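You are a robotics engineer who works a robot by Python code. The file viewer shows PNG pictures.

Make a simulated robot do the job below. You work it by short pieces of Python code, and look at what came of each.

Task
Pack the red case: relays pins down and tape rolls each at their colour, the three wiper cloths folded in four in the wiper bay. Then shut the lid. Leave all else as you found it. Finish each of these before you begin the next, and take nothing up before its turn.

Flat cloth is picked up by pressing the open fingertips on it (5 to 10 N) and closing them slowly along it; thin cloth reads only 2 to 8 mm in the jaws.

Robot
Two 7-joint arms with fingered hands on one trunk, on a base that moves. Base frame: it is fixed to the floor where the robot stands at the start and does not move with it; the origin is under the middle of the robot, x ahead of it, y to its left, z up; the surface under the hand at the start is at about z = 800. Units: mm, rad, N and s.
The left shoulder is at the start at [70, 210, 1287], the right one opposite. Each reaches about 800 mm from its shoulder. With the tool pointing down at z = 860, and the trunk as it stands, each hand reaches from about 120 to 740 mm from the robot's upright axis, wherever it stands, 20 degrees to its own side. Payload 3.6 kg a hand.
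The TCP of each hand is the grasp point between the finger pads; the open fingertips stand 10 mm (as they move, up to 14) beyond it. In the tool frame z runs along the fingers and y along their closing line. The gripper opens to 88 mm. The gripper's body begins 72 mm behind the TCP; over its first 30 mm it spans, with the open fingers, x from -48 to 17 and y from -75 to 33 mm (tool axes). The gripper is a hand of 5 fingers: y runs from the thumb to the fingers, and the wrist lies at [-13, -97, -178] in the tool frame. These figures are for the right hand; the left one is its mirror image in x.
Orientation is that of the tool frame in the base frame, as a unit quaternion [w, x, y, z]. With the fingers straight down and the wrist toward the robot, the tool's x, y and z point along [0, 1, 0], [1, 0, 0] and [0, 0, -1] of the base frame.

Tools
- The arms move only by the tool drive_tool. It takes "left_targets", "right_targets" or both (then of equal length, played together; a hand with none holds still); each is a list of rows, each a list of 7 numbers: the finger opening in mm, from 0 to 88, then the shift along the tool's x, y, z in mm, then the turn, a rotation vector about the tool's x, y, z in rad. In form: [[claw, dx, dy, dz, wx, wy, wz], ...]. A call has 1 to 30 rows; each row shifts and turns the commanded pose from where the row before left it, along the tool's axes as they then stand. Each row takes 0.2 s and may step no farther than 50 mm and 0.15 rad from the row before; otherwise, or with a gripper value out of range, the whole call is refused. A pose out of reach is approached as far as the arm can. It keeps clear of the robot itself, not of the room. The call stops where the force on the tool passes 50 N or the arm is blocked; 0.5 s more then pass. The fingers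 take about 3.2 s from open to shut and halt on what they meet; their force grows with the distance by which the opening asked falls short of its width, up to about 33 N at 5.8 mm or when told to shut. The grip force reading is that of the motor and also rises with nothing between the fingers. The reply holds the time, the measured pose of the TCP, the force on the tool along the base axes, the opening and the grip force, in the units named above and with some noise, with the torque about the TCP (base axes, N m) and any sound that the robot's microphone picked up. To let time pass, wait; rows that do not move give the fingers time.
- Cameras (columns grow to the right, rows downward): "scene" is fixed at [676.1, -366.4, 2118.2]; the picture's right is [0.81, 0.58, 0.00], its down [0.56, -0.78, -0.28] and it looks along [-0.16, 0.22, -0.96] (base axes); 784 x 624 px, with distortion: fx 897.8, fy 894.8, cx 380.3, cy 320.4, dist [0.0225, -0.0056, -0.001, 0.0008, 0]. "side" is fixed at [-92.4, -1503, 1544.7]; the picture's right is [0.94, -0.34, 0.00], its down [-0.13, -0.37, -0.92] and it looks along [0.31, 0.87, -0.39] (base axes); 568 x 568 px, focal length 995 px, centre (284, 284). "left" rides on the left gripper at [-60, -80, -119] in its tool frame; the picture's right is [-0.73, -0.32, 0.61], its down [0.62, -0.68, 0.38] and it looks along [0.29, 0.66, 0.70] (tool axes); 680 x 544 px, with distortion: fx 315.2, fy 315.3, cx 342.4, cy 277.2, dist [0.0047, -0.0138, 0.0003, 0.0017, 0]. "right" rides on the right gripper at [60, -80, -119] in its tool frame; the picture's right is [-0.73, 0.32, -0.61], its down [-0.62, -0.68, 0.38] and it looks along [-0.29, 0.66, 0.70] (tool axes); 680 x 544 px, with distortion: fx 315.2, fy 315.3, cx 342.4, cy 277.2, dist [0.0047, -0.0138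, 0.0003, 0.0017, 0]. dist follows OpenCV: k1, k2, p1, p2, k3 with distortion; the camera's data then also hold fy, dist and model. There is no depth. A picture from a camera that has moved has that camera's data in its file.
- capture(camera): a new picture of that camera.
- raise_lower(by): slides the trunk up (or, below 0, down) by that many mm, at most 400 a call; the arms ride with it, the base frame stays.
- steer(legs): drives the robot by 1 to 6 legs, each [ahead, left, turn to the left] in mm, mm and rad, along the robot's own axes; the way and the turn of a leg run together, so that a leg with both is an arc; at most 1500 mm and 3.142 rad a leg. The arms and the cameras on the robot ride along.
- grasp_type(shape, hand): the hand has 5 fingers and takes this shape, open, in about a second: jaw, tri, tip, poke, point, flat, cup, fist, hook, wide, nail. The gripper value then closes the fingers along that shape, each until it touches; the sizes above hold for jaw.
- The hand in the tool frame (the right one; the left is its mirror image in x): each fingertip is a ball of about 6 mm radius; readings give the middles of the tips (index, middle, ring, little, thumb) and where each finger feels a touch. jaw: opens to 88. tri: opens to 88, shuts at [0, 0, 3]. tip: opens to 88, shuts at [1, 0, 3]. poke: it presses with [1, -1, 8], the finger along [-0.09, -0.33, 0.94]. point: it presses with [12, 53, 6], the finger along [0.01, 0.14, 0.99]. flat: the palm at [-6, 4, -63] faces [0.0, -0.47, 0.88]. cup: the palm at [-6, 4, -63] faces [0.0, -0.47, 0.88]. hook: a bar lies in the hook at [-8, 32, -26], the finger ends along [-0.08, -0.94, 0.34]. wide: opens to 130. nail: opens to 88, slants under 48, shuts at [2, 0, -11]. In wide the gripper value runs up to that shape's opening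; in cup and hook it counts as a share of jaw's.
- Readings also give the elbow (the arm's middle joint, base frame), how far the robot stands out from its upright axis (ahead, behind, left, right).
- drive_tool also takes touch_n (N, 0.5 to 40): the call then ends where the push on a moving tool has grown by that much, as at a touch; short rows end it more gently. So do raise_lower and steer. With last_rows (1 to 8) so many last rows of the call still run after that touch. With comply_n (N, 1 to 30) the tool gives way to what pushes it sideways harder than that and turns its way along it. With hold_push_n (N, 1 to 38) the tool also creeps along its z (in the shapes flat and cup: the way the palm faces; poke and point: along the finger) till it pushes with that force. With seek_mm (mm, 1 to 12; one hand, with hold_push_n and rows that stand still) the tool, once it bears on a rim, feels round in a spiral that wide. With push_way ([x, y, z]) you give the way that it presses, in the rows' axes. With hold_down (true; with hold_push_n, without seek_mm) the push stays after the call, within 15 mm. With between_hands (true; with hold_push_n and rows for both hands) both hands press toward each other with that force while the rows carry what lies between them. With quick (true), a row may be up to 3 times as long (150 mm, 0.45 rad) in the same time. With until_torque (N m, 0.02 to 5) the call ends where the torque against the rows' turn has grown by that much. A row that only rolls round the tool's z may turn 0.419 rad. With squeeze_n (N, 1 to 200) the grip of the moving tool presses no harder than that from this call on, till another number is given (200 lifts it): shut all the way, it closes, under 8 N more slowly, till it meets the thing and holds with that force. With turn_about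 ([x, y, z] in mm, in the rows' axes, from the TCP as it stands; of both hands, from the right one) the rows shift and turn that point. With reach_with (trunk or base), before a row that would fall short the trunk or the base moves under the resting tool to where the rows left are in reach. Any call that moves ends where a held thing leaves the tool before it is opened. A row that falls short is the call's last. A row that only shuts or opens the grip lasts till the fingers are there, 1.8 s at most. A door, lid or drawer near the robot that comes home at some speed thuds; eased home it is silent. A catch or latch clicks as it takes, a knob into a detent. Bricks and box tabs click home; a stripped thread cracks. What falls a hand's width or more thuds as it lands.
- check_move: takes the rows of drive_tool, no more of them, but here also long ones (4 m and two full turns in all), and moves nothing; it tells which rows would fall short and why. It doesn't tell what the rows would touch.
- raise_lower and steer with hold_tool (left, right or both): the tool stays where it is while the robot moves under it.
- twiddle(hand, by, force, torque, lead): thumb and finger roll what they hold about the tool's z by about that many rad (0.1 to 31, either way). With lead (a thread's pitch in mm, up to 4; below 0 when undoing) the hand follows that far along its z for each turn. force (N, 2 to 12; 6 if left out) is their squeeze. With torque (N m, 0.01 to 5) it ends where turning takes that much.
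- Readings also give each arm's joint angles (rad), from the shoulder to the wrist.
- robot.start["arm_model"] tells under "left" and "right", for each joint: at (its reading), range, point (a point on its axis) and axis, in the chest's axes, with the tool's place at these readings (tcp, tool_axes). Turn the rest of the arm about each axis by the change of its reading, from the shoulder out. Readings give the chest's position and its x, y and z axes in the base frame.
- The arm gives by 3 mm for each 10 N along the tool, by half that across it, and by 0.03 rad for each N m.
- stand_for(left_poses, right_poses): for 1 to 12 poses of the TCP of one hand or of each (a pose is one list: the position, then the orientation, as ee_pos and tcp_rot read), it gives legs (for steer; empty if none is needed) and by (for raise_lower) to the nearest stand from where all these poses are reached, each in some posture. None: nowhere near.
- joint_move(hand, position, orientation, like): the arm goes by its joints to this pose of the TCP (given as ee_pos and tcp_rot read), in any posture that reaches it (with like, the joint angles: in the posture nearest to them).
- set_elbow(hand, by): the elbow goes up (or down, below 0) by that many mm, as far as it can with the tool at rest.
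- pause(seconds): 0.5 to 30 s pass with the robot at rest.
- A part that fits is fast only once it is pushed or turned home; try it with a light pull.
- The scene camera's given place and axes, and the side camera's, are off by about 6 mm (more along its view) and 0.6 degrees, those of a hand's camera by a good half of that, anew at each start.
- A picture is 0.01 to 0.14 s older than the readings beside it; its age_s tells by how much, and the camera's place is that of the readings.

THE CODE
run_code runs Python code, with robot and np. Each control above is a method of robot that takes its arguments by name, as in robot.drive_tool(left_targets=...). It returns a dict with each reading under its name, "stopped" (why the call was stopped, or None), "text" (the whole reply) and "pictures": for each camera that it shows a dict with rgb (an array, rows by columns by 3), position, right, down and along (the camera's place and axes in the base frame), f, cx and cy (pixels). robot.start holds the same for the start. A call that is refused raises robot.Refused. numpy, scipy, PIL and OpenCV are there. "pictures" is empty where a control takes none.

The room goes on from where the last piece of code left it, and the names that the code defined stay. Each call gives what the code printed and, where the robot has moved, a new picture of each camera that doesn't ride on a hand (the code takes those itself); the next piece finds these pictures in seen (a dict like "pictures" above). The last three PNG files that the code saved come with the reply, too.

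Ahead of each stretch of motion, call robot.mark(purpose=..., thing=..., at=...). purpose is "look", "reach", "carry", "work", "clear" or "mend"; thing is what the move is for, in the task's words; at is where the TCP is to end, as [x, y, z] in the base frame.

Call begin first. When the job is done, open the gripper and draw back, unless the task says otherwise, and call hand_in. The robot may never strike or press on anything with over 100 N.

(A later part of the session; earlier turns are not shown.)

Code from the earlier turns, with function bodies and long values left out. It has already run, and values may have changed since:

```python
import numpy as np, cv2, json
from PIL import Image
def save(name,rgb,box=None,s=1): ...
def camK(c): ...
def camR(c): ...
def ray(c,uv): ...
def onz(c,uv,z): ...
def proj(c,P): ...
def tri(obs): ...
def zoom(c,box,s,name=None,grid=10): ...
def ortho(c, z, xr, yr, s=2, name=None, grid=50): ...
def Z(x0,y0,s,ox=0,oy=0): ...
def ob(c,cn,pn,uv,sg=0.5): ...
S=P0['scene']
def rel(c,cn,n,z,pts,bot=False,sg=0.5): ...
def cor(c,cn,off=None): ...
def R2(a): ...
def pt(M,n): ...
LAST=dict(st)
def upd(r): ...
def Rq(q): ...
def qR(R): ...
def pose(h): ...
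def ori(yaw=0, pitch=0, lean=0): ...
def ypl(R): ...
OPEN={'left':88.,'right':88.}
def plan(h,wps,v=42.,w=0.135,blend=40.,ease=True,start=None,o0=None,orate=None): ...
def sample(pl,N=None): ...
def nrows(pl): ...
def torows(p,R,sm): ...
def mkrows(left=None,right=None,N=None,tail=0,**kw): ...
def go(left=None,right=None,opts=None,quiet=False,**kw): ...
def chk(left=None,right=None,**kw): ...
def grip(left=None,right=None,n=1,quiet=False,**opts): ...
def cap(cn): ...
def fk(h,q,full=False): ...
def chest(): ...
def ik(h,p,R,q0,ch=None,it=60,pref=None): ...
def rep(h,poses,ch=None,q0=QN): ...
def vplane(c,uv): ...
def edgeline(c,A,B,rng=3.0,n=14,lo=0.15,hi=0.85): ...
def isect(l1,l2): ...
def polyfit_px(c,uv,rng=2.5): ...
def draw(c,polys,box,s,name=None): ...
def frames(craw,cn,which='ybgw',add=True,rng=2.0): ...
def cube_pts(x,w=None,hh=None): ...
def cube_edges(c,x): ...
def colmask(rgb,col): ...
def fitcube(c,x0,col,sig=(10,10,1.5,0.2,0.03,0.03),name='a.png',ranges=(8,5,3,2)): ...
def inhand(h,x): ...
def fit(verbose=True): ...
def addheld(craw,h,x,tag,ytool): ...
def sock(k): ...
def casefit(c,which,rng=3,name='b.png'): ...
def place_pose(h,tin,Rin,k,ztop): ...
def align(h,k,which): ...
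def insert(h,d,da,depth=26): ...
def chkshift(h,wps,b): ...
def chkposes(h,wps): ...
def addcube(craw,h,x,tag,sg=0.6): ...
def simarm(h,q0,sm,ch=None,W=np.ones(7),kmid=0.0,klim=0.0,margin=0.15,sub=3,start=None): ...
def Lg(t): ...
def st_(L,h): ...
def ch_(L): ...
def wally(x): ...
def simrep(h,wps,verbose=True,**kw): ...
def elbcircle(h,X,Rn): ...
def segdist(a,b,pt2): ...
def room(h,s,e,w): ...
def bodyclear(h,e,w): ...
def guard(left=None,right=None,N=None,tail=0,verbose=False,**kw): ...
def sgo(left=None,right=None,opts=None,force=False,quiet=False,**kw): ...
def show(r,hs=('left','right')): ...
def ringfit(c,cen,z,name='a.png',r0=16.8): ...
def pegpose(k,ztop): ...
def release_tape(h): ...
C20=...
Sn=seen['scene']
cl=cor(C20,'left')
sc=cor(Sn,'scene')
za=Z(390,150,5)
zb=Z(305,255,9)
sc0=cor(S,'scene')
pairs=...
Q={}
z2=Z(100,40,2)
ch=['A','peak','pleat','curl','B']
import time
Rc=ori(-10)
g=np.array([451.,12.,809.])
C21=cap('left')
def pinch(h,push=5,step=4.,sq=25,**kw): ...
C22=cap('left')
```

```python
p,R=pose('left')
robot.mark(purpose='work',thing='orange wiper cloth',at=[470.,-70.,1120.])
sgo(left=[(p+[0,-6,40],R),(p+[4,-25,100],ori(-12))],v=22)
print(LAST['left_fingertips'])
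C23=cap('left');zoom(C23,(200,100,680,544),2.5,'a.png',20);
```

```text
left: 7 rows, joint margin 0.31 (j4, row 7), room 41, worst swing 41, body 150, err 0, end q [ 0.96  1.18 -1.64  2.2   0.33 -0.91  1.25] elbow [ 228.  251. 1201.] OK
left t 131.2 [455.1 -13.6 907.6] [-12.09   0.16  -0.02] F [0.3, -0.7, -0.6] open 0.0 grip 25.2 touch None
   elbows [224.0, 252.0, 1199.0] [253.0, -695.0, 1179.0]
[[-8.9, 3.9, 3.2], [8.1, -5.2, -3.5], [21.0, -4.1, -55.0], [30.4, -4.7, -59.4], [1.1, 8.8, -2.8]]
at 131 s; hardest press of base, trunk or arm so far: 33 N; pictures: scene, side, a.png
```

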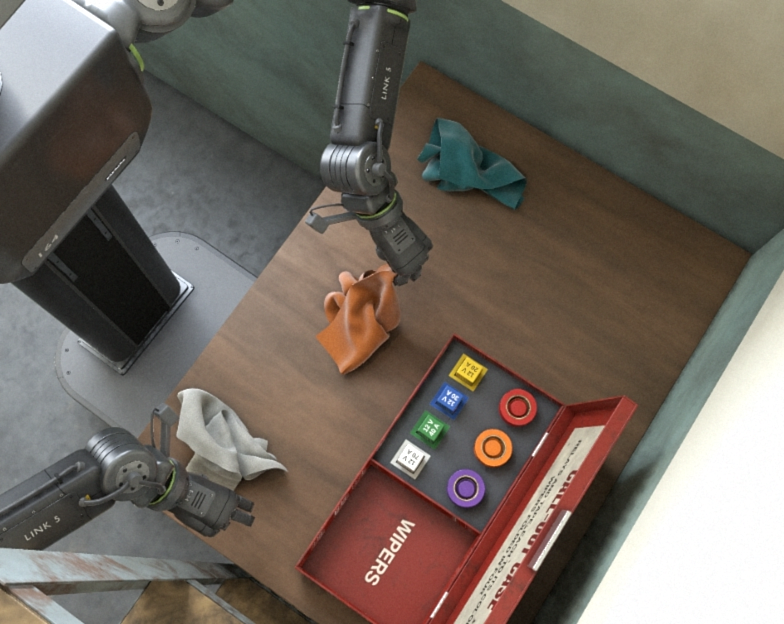

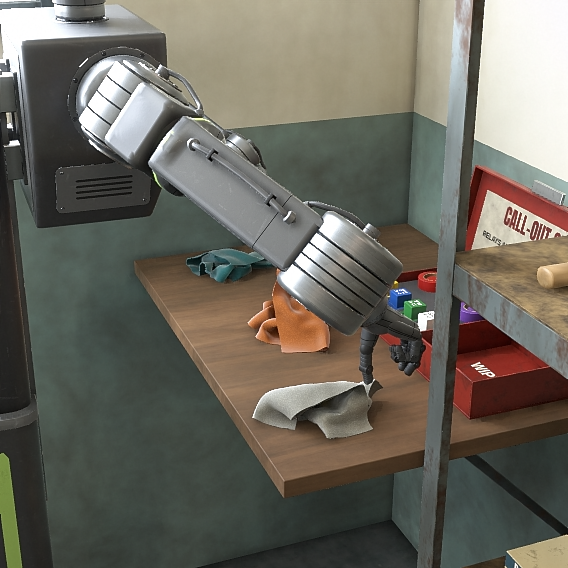

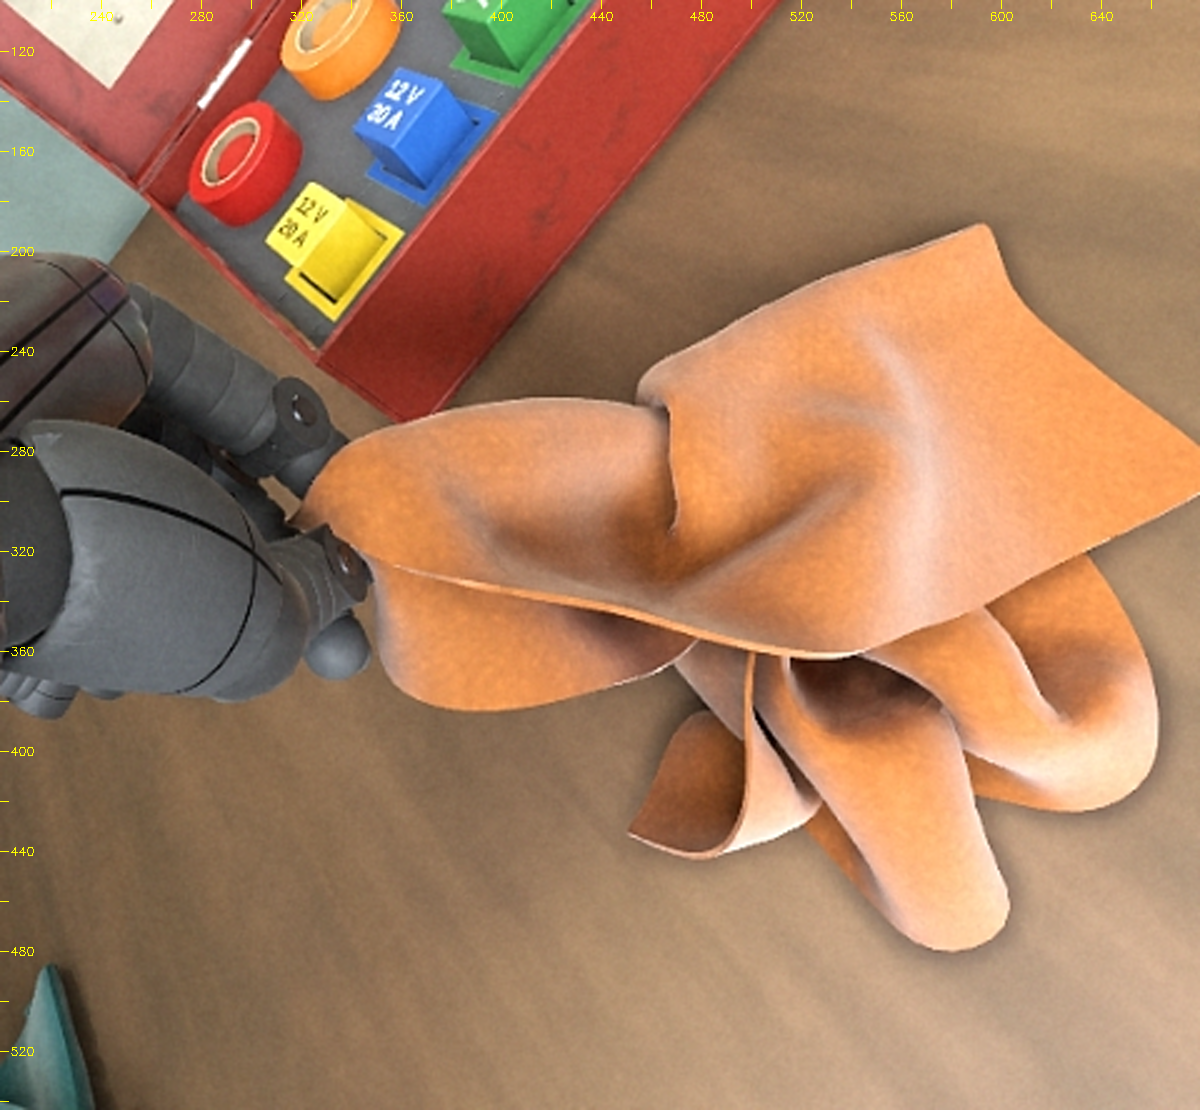

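```python
p,R=pose('left')
wl=[([470,-60,1020],ori(-18)),([475,-75,1125],ori(-20))]
wr=[([420,-340,915],ori(25,10,-5),60),([400,-265,925],ori(42,22,-8),60)]
sgo(left=wl,right=wr,v=24)
C24=cap('left');C25=cap('right')
zoom(C24,(0,0,680,544),1.8,'a.png',20);zoom(C25,(0,0,680,544),1.8,'b.png',20);
```

```text
left: 11 rows, joint margin 0.11 (j6, row 11), room 41, worst swing 41, body 153, err 0, end q [ 1.43  1.09 -1.35  2.38  1.07 -1.3   0.97] elbow [ 277.  238. 1268.] OK
right: 11 rows, joint margin 0.22 (j4, row 6), room 66, worst swing -5, body 107, err 0, end q [ 0.8   0.93 -1.68  2.25 -0.25 -0.62  1.36] elbow [ 259. -670. 1140.] OK
left t 134.1 [ 475.3  -76.1 1124.3] [-19.95  -0.19  -0.13] F [-0.5, -0.1, -0.8] open 0.0 grip 24.6 touch None
right t 134.1 [ 400.  -265.3  925.2] [41.92 21.77 -8.02] F [1.1, -0.4, 0.2] open 61.0 grip 0.1 touch None
   elbows [277.0, 238.0, 1277.0] [258.0, -671.0, 1141.0]
at 135 s; hardest press of base, trunk or arm so far: 33 N; pictures: scene, side, a.png, b.png
```

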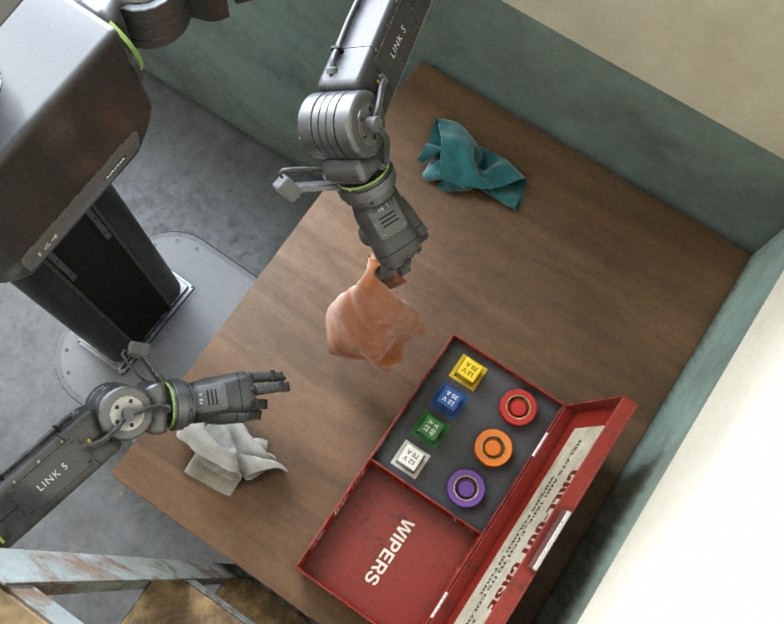

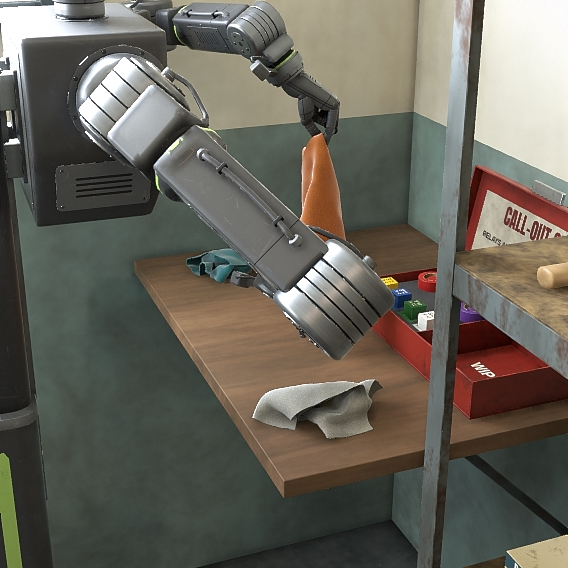

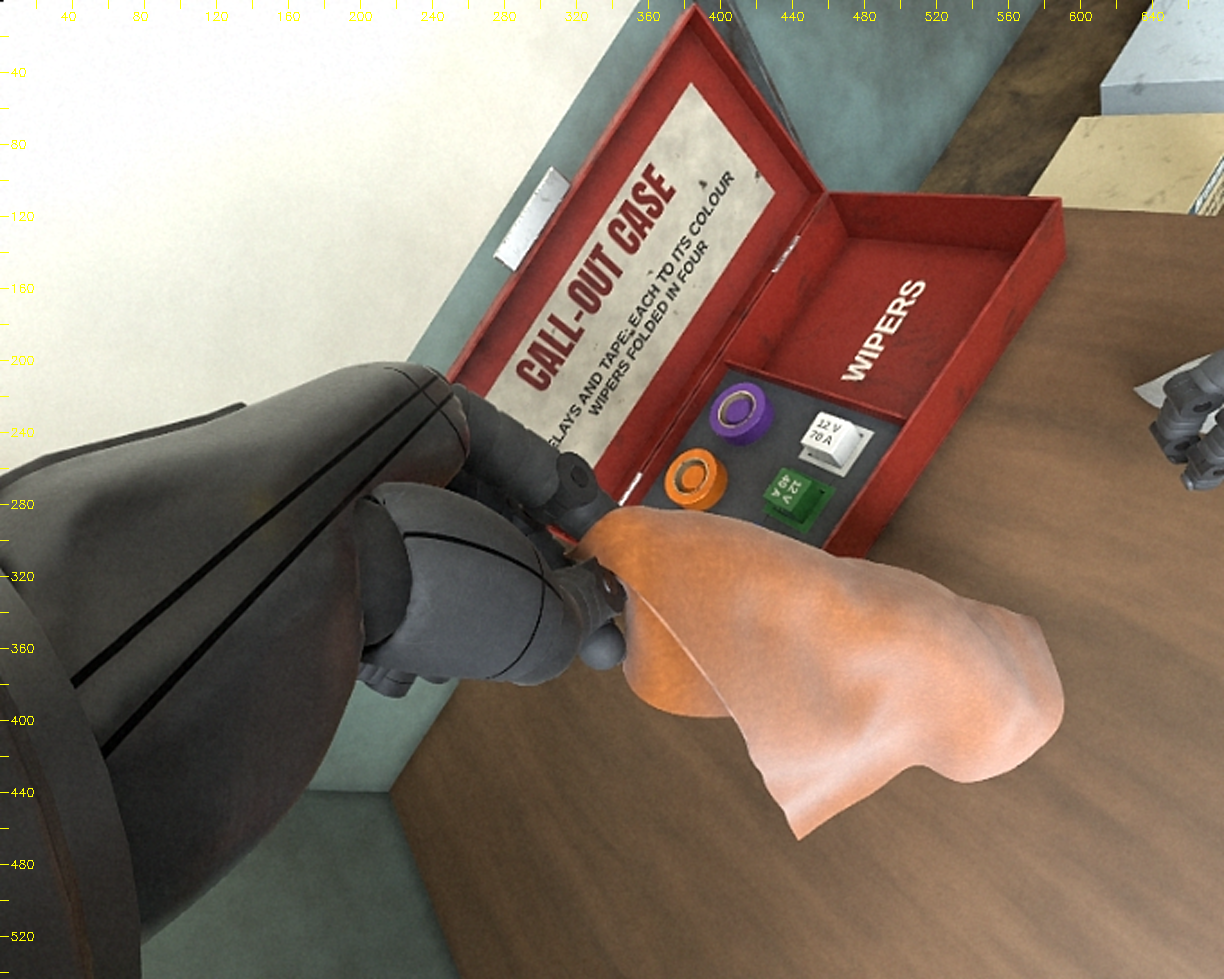

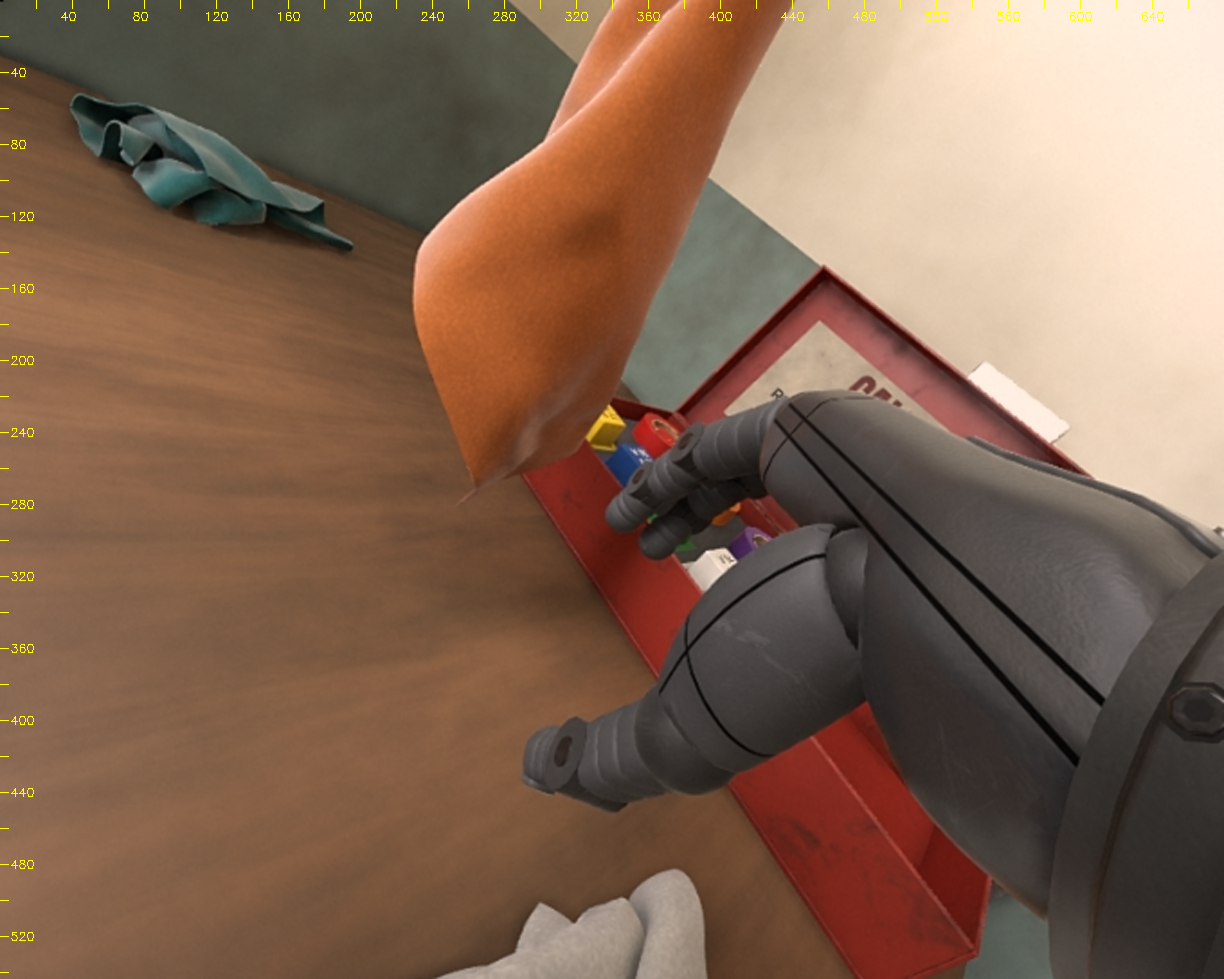

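```python
def snap():
    return {k:cor(cap(k),k) for k in('scene','side','left','right')}
time.sleep(2)
V=snap();print(robot.capture(camera='left')['text'])
a=zoom(V['scene'],(300,230,460,390),5,None);b=zoom(V['side'],(250,120,410,280),5,None)
Image.fromarray(np.hstack([a,b])).save('a.png')
zoom(V['left'],(280,220,660,540),3,'b.png',20);zoom(V['right'],(160,0,500,340),3,'c.png',20);
```

```text
taken
at 138 s; hardest press of base, trunk or arm so far: 33 N; pictures: a.png, b.png, c.png
```

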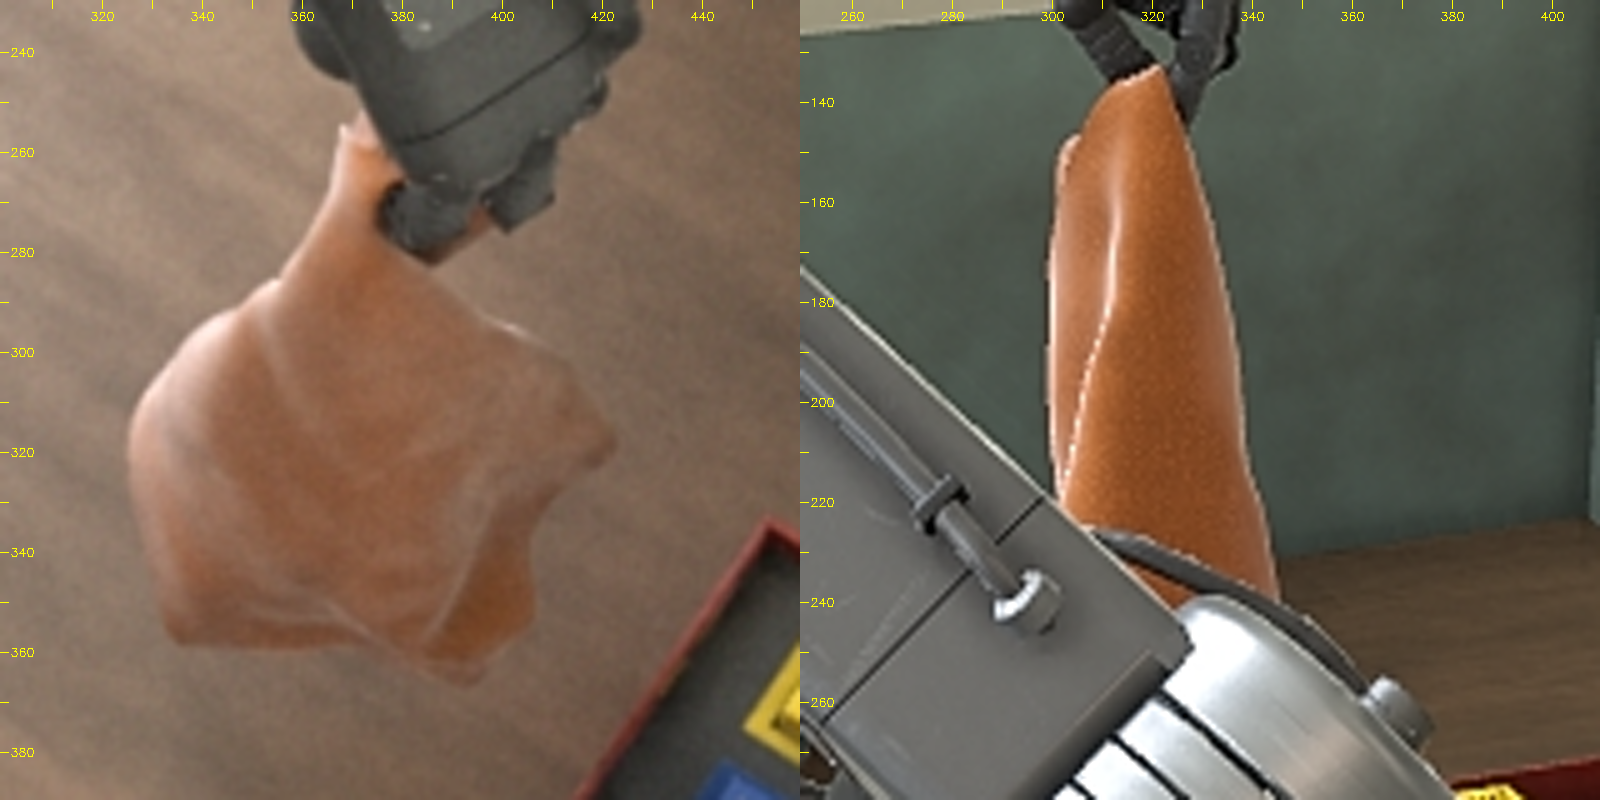

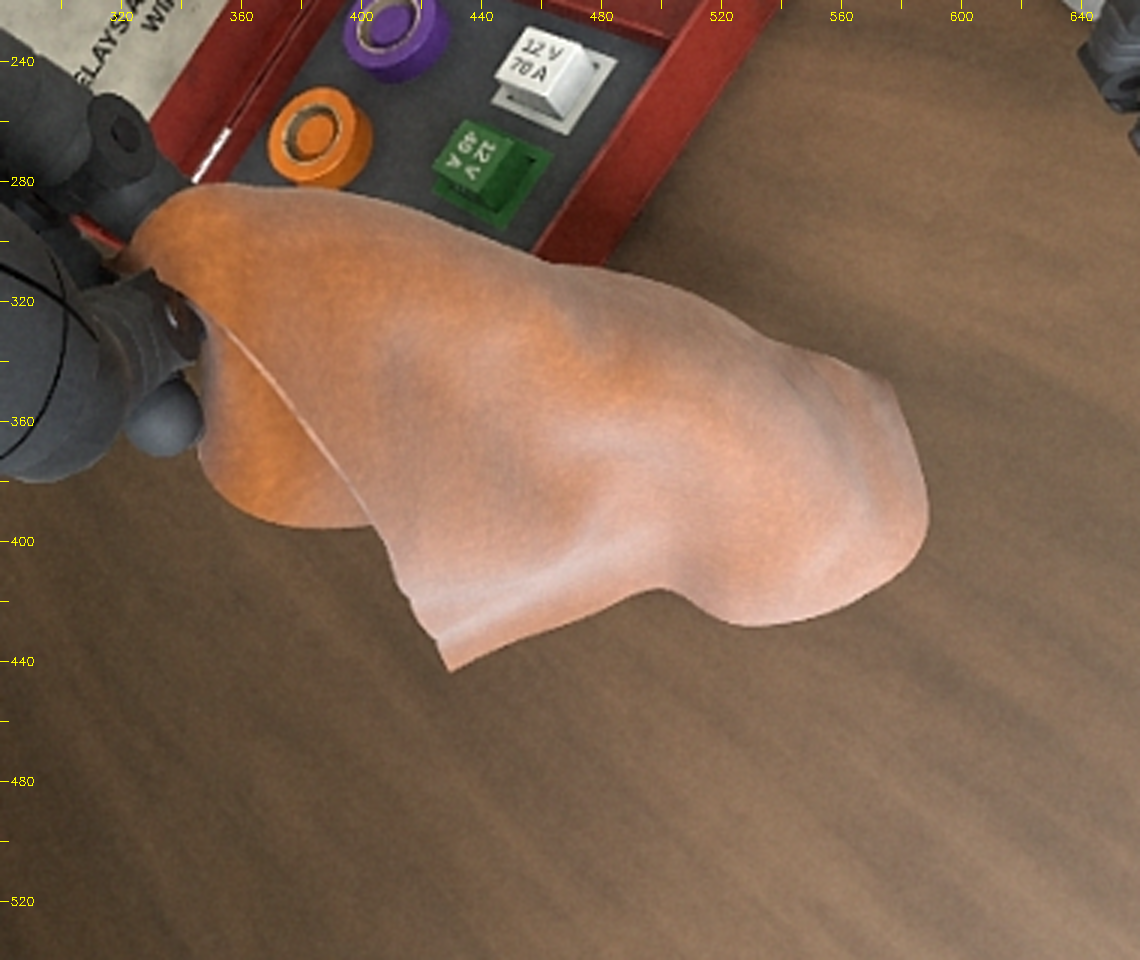

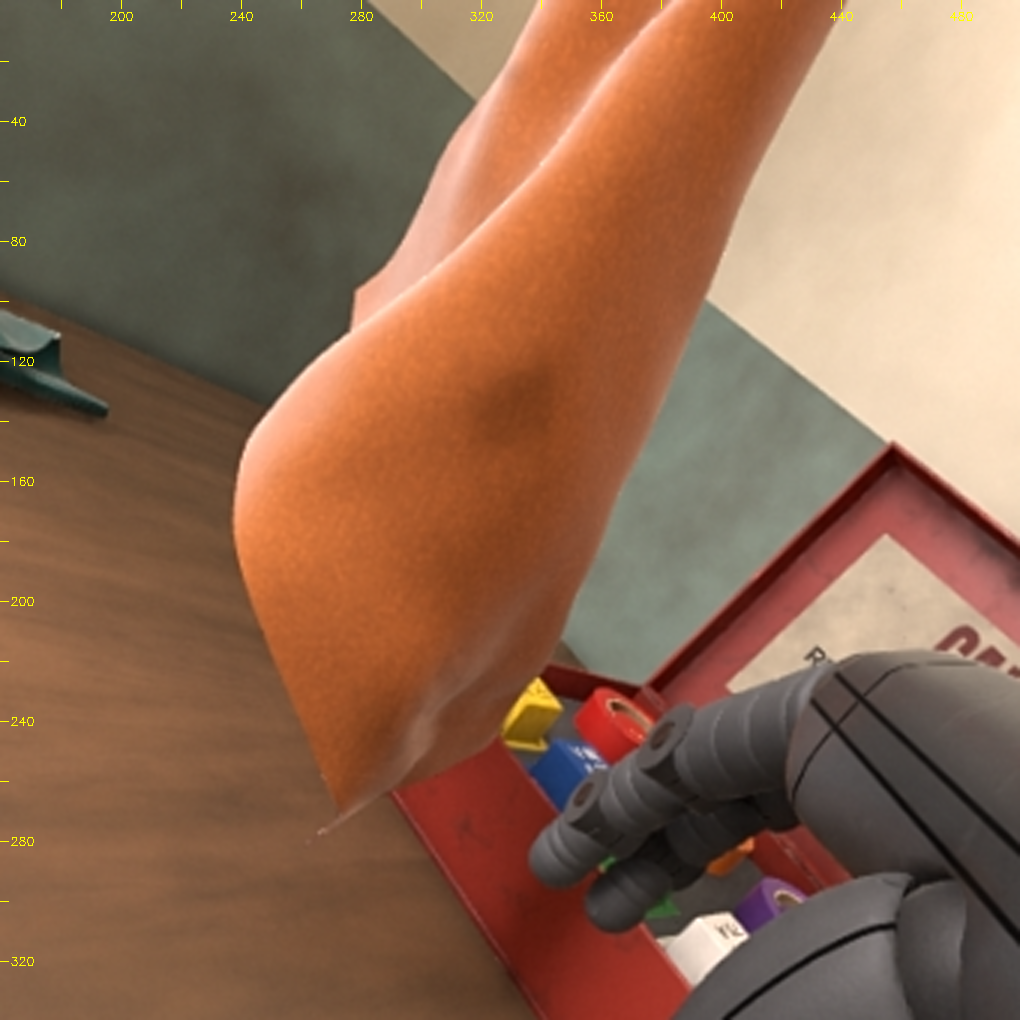

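```python
def epi(cA,uv,cB,zs):
    return {z:(onz(cA,np.array(uv,float),z).round(0),proj(cB,onz(cA,np.array(uv,float),z)).round(0)) for z in zs}
A,e=tri([(V['left'],np.array([429.,443.])),(V['right'],np.array([278.,97.]))]);print('A',A.round(0),e,proj(V['scene'],A),proj(V['side'],A))
for nm,uv in [('s1',(422,319)),('s2',(394,366)),('s3',(335,358)),('s4',(326,316)),('s5',(406,353))]:
    print(nm)
    for z,(P,u) in epi(V['scene'],uv,V['right'],[810,830,850,870,890,910,930]).items(): print('   ',P,u,proj(V['left'],P).round(0))
```

```text
A [471. -20. 966.] [array([-0.1, -0.3]), array([-0.2, -0.1])] [404.39859979 268.82867079] [301.31797363 228.48188255]
s1
    [511. -24. 810.] [242. 230.] [459. 416.]
    [514. -29. 830.] [253. 221.] [453. 409.]
    [516. -34. 850.] [264. 211.] [448. 403.]
    [519. -40. 870.] [276. 201.] [442. 395.]
    [522. -45. 890.] [288. 191.] [436. 388.]
    [524. -50. 910.] [301. 180.] [429. 380.]
    [527. -55. 930.] [315. 168.] [422. 371.]
s2
    [ 519. -109.  810.] [276. 279.] [493. 356.]
    [ 522. -113.  830.] [288. 270.] [488. 349.]
    [ 524. -117.  850.] [301. 260.] [484. 341.]
    [ 527. -121.  870.] [314. 250.] [478. 333.]
    [ 529. -125.  890.] [328. 239.] [473. 324.]
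    [ 531. -128.  910.] [342. 227.] [467. 316.]
    [ 534. -132.  930.] [358. 215.] [461. 305.]
s3
    [ 440. -150.  810.] [227. 311.] [582. 370.]
    [ 444. -154.  830.] [242. 299.] [579. 361.]
    [ 447. -157.  850.] [258. 286.] [576. 353.]
    [ 451. -160.  870.] [274. 273.] [571. 343.]
    [ 455. -164.  890.] [292. 259.] [567. 332.]
    [ 458. -167.  910.] [310. 244.] [563. 322.]
    [ 462. -170.  930.] [330. 228.] [557. 310.]
s4
    [ 390. -105.  810.] [154. 272.] [610. 440.]
    [ 394. -109.  830.] [169. 259.] [607. 433.]
    [ 398. -113.  850.] [185. 245.] [605. 425.]
    [ 403. -117.  870.] [202. 230.] [600. 416.]
    [ 407. -121.  890.] [219. 214.] [597. 407.]
    [ 412. -125.  910.] [238. 198.] [592. 396.]
    [ 416. -129.  930.] [258. 180.] [588. 385.]
s5
    [522. -82. 810.] [269. 263.] [478. 372.]
    [525. -86. 830.] [280. 254.] [473. 365.]
    [527. -90. 850.] [292. 244.] [468. 359.]
    [530. -95. 870.] [305. 234.] [463. 350.]
    [532. -99. 890.] [318. 223.] [457. 342.]
    [ 534. -104.  910.] [332. 212.] [452. 333.]
    [ 537. -108.  930.] [346. 200.] [445. 323.]
at 138 s; hardest press of base, trunk or arm so far: 33 N; pictures: none, as the robot has not moved
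```

```python
u=np.array([-1,-1])/np.sqrt(2);D0=np.array([522.,12.])
def lp(d,z): return np.r_[D0+u*d,z]
Rl=ori(-46)
w0=[(lp(-80,1110),Rl),(lp(-70,1066),Rl)]
wl=w0+[(lp(20,1058),Rl),(lp(140,975),Rl)]
wr=[([400,-345,925],ori(25,8,-5),45)]
robot.mark(purpose='work',thing='orange wiper cloth',at=[float(a) for a in lp(290,815)])
guard(left=wl+[(lp(290,820),Rl)],v=20,blend=25)
sgo(left=wl,right=wr,v=18,blend=25)
V=snap()
a=zoom(V['scene'],(270,180,520,420),4,'a.png');zoom(V['left'],(0,0,680,544),1.6,'b.png',20);zoom(V['right'],(0,0,680,544),1.6,'c.png',20);
```

```text
left: 35 rows, joint margin 0.17 (j4, row 1), room 29, worst swing 29, body 79, err 0, end q [ 0.55  0.75 -1.67  2.14 -0.03 -0.94  0.96] elbow [ 238.  166. 1078.] OK
left: 27 rows, joint margin 0.16 (j4, row 1), room 29, worst swing 29, body 154, err 0, end q [ 1.07  1.16 -1.56  2.34  0.77 -0.82  0.57] elbow [ 241.  249. 1217.] OK
right: 27 rows, joint margin 0.14 (j4, row 27), room 114, worst swing -5, body 100, err 0, end q [ 0.86  1.06 -1.69  2.38  0.02 -0.94  1.36] elbow [ 245. -695. 1172.] OK
left t 144.5 [422.5 -86.3 974.5] [-46.1   -0.06  -0.15] F [-0.2, -0.3, 0.4] open 0.0 grip 25.0 touch None
right t 144.5 [ 400.2 -344.4  924.4] [25.2  8.4 -5.2] F [0.6, 0.1, 0.0] open 44.5 grip 0.0 touch None
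   elbows [239.0, 250.0, 1215.0] [243.0, -696.0, 1170.0]
at 145 s; hardest press of base, trunk or arm so far: 33 N; pictures: scene, side, a.png, b.png, c.png
```

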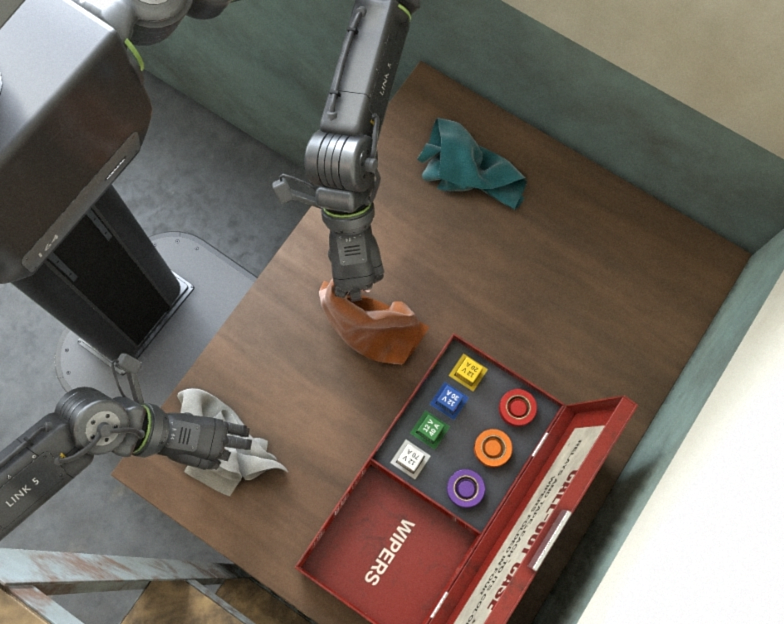

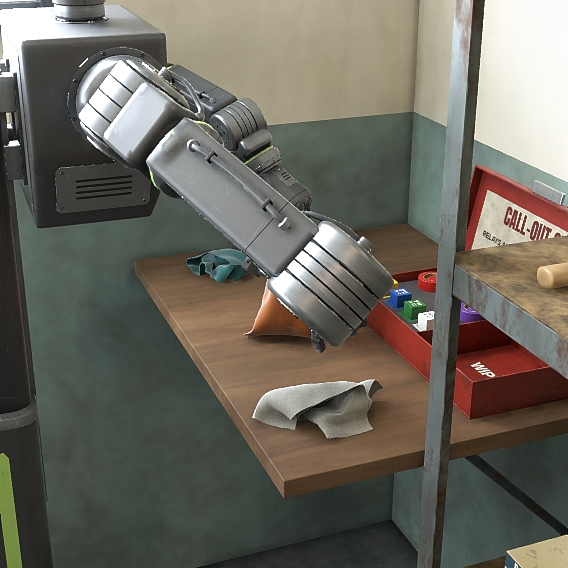

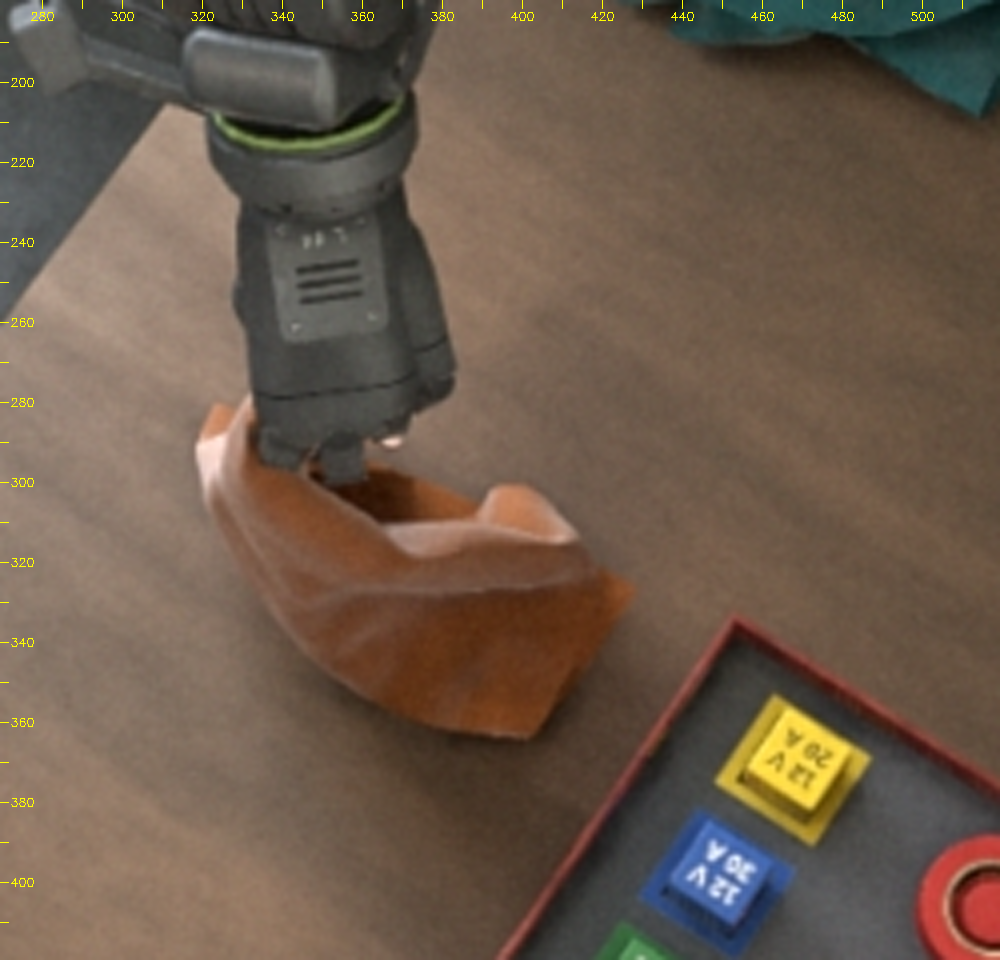

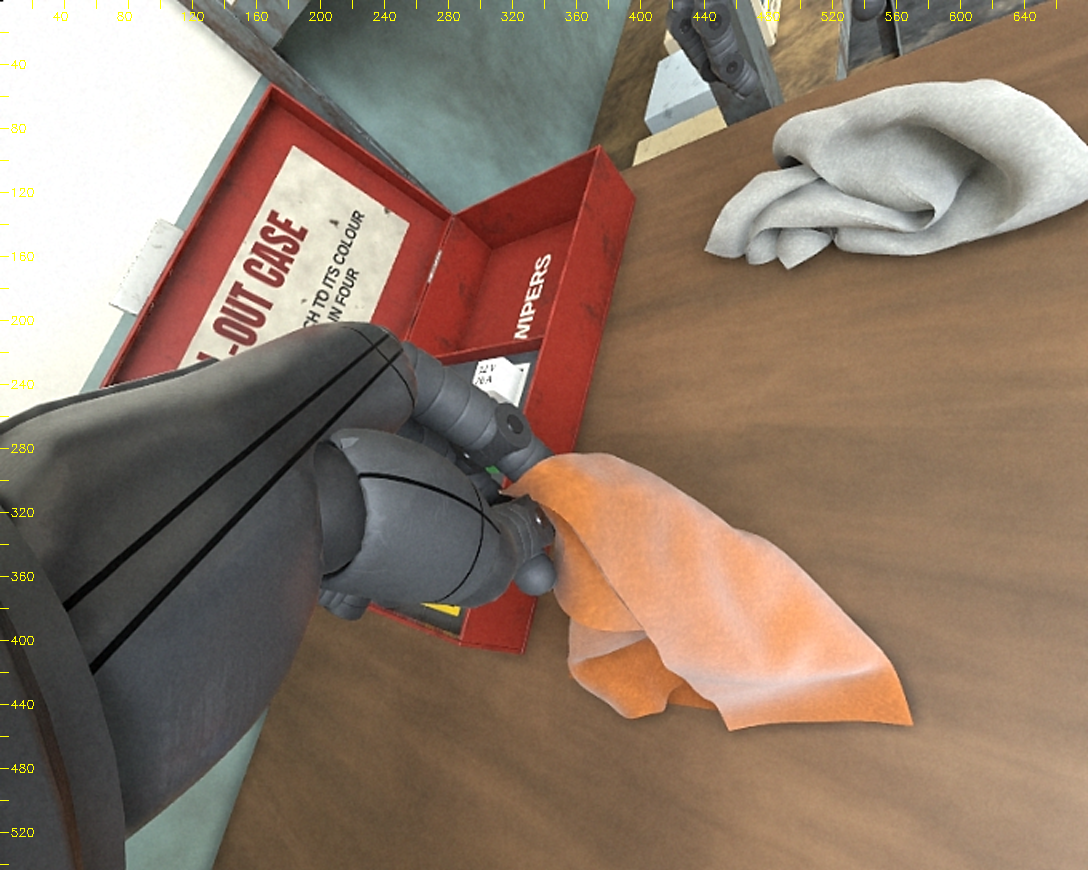

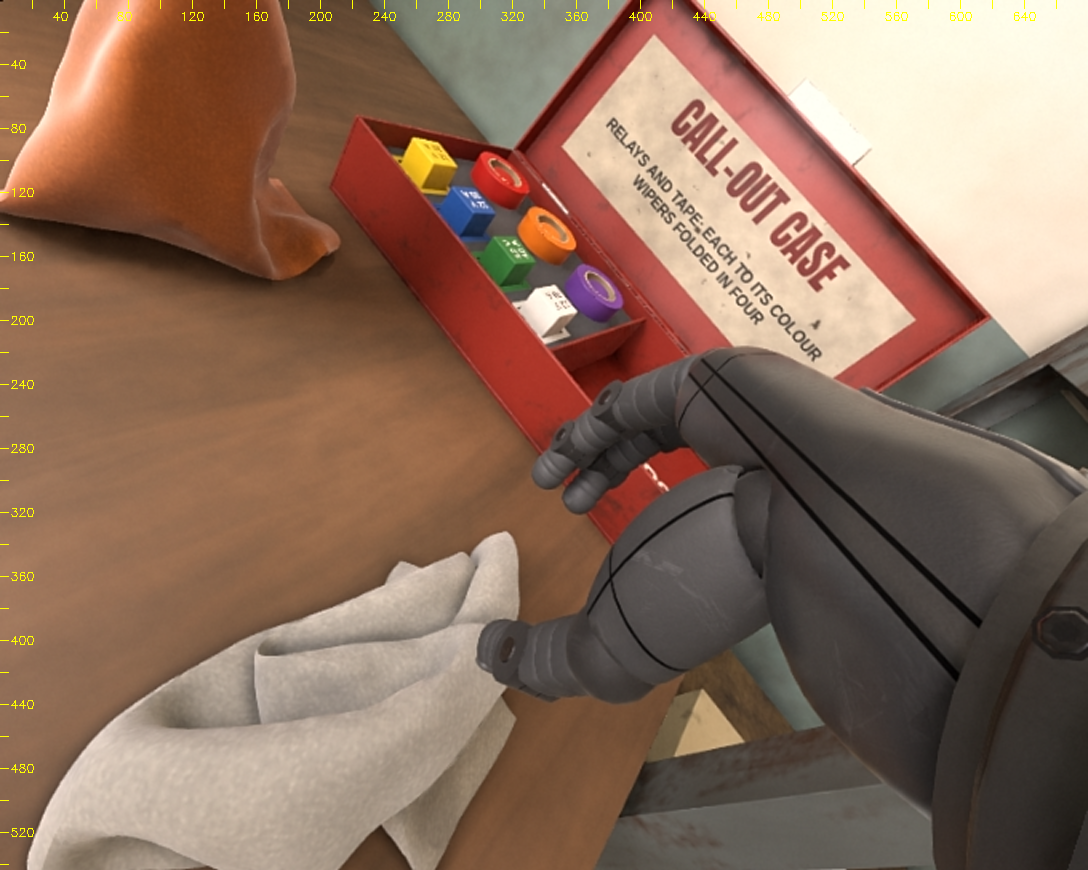

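```python
wl=[(lp(225,895),Rl),(lp(300,835),Rl)]
sgo(left=wl,v=18,blend=25)
V=snap()
ortho(V['scene'],805,(240,600),(-300,100),3,'a.png',20);zoom(V['left'],(0,0,680,544),1.6,'b.png',20);zoom(V['right'],(0,0,680,544),1.6,'c.png',20);
```

```text
left: 14 rows, joint margin 0.16 (j4, row 3), room 45, worst swing 45, body 64, err 0, end q [ 0.56  0.74 -1.67  2.2  -0.02 -1.01  0.96] elbow [ 240.  164. 1075.] OK
left t 147.8 [ 310.2 -201.2  836.1] [-46.1   -0.06  -0.15] F [0.3, 0.2, 0.0] open 0.0 grip 25.0 touch None
   elbows [244.0, 163.0, 1078.0] [243.0, -696.0, 1170.0]
at 148 s; hardest press of base, trunk or arm so far: 33 N; pictures: scene, side, a.png, b.png, c.png
```

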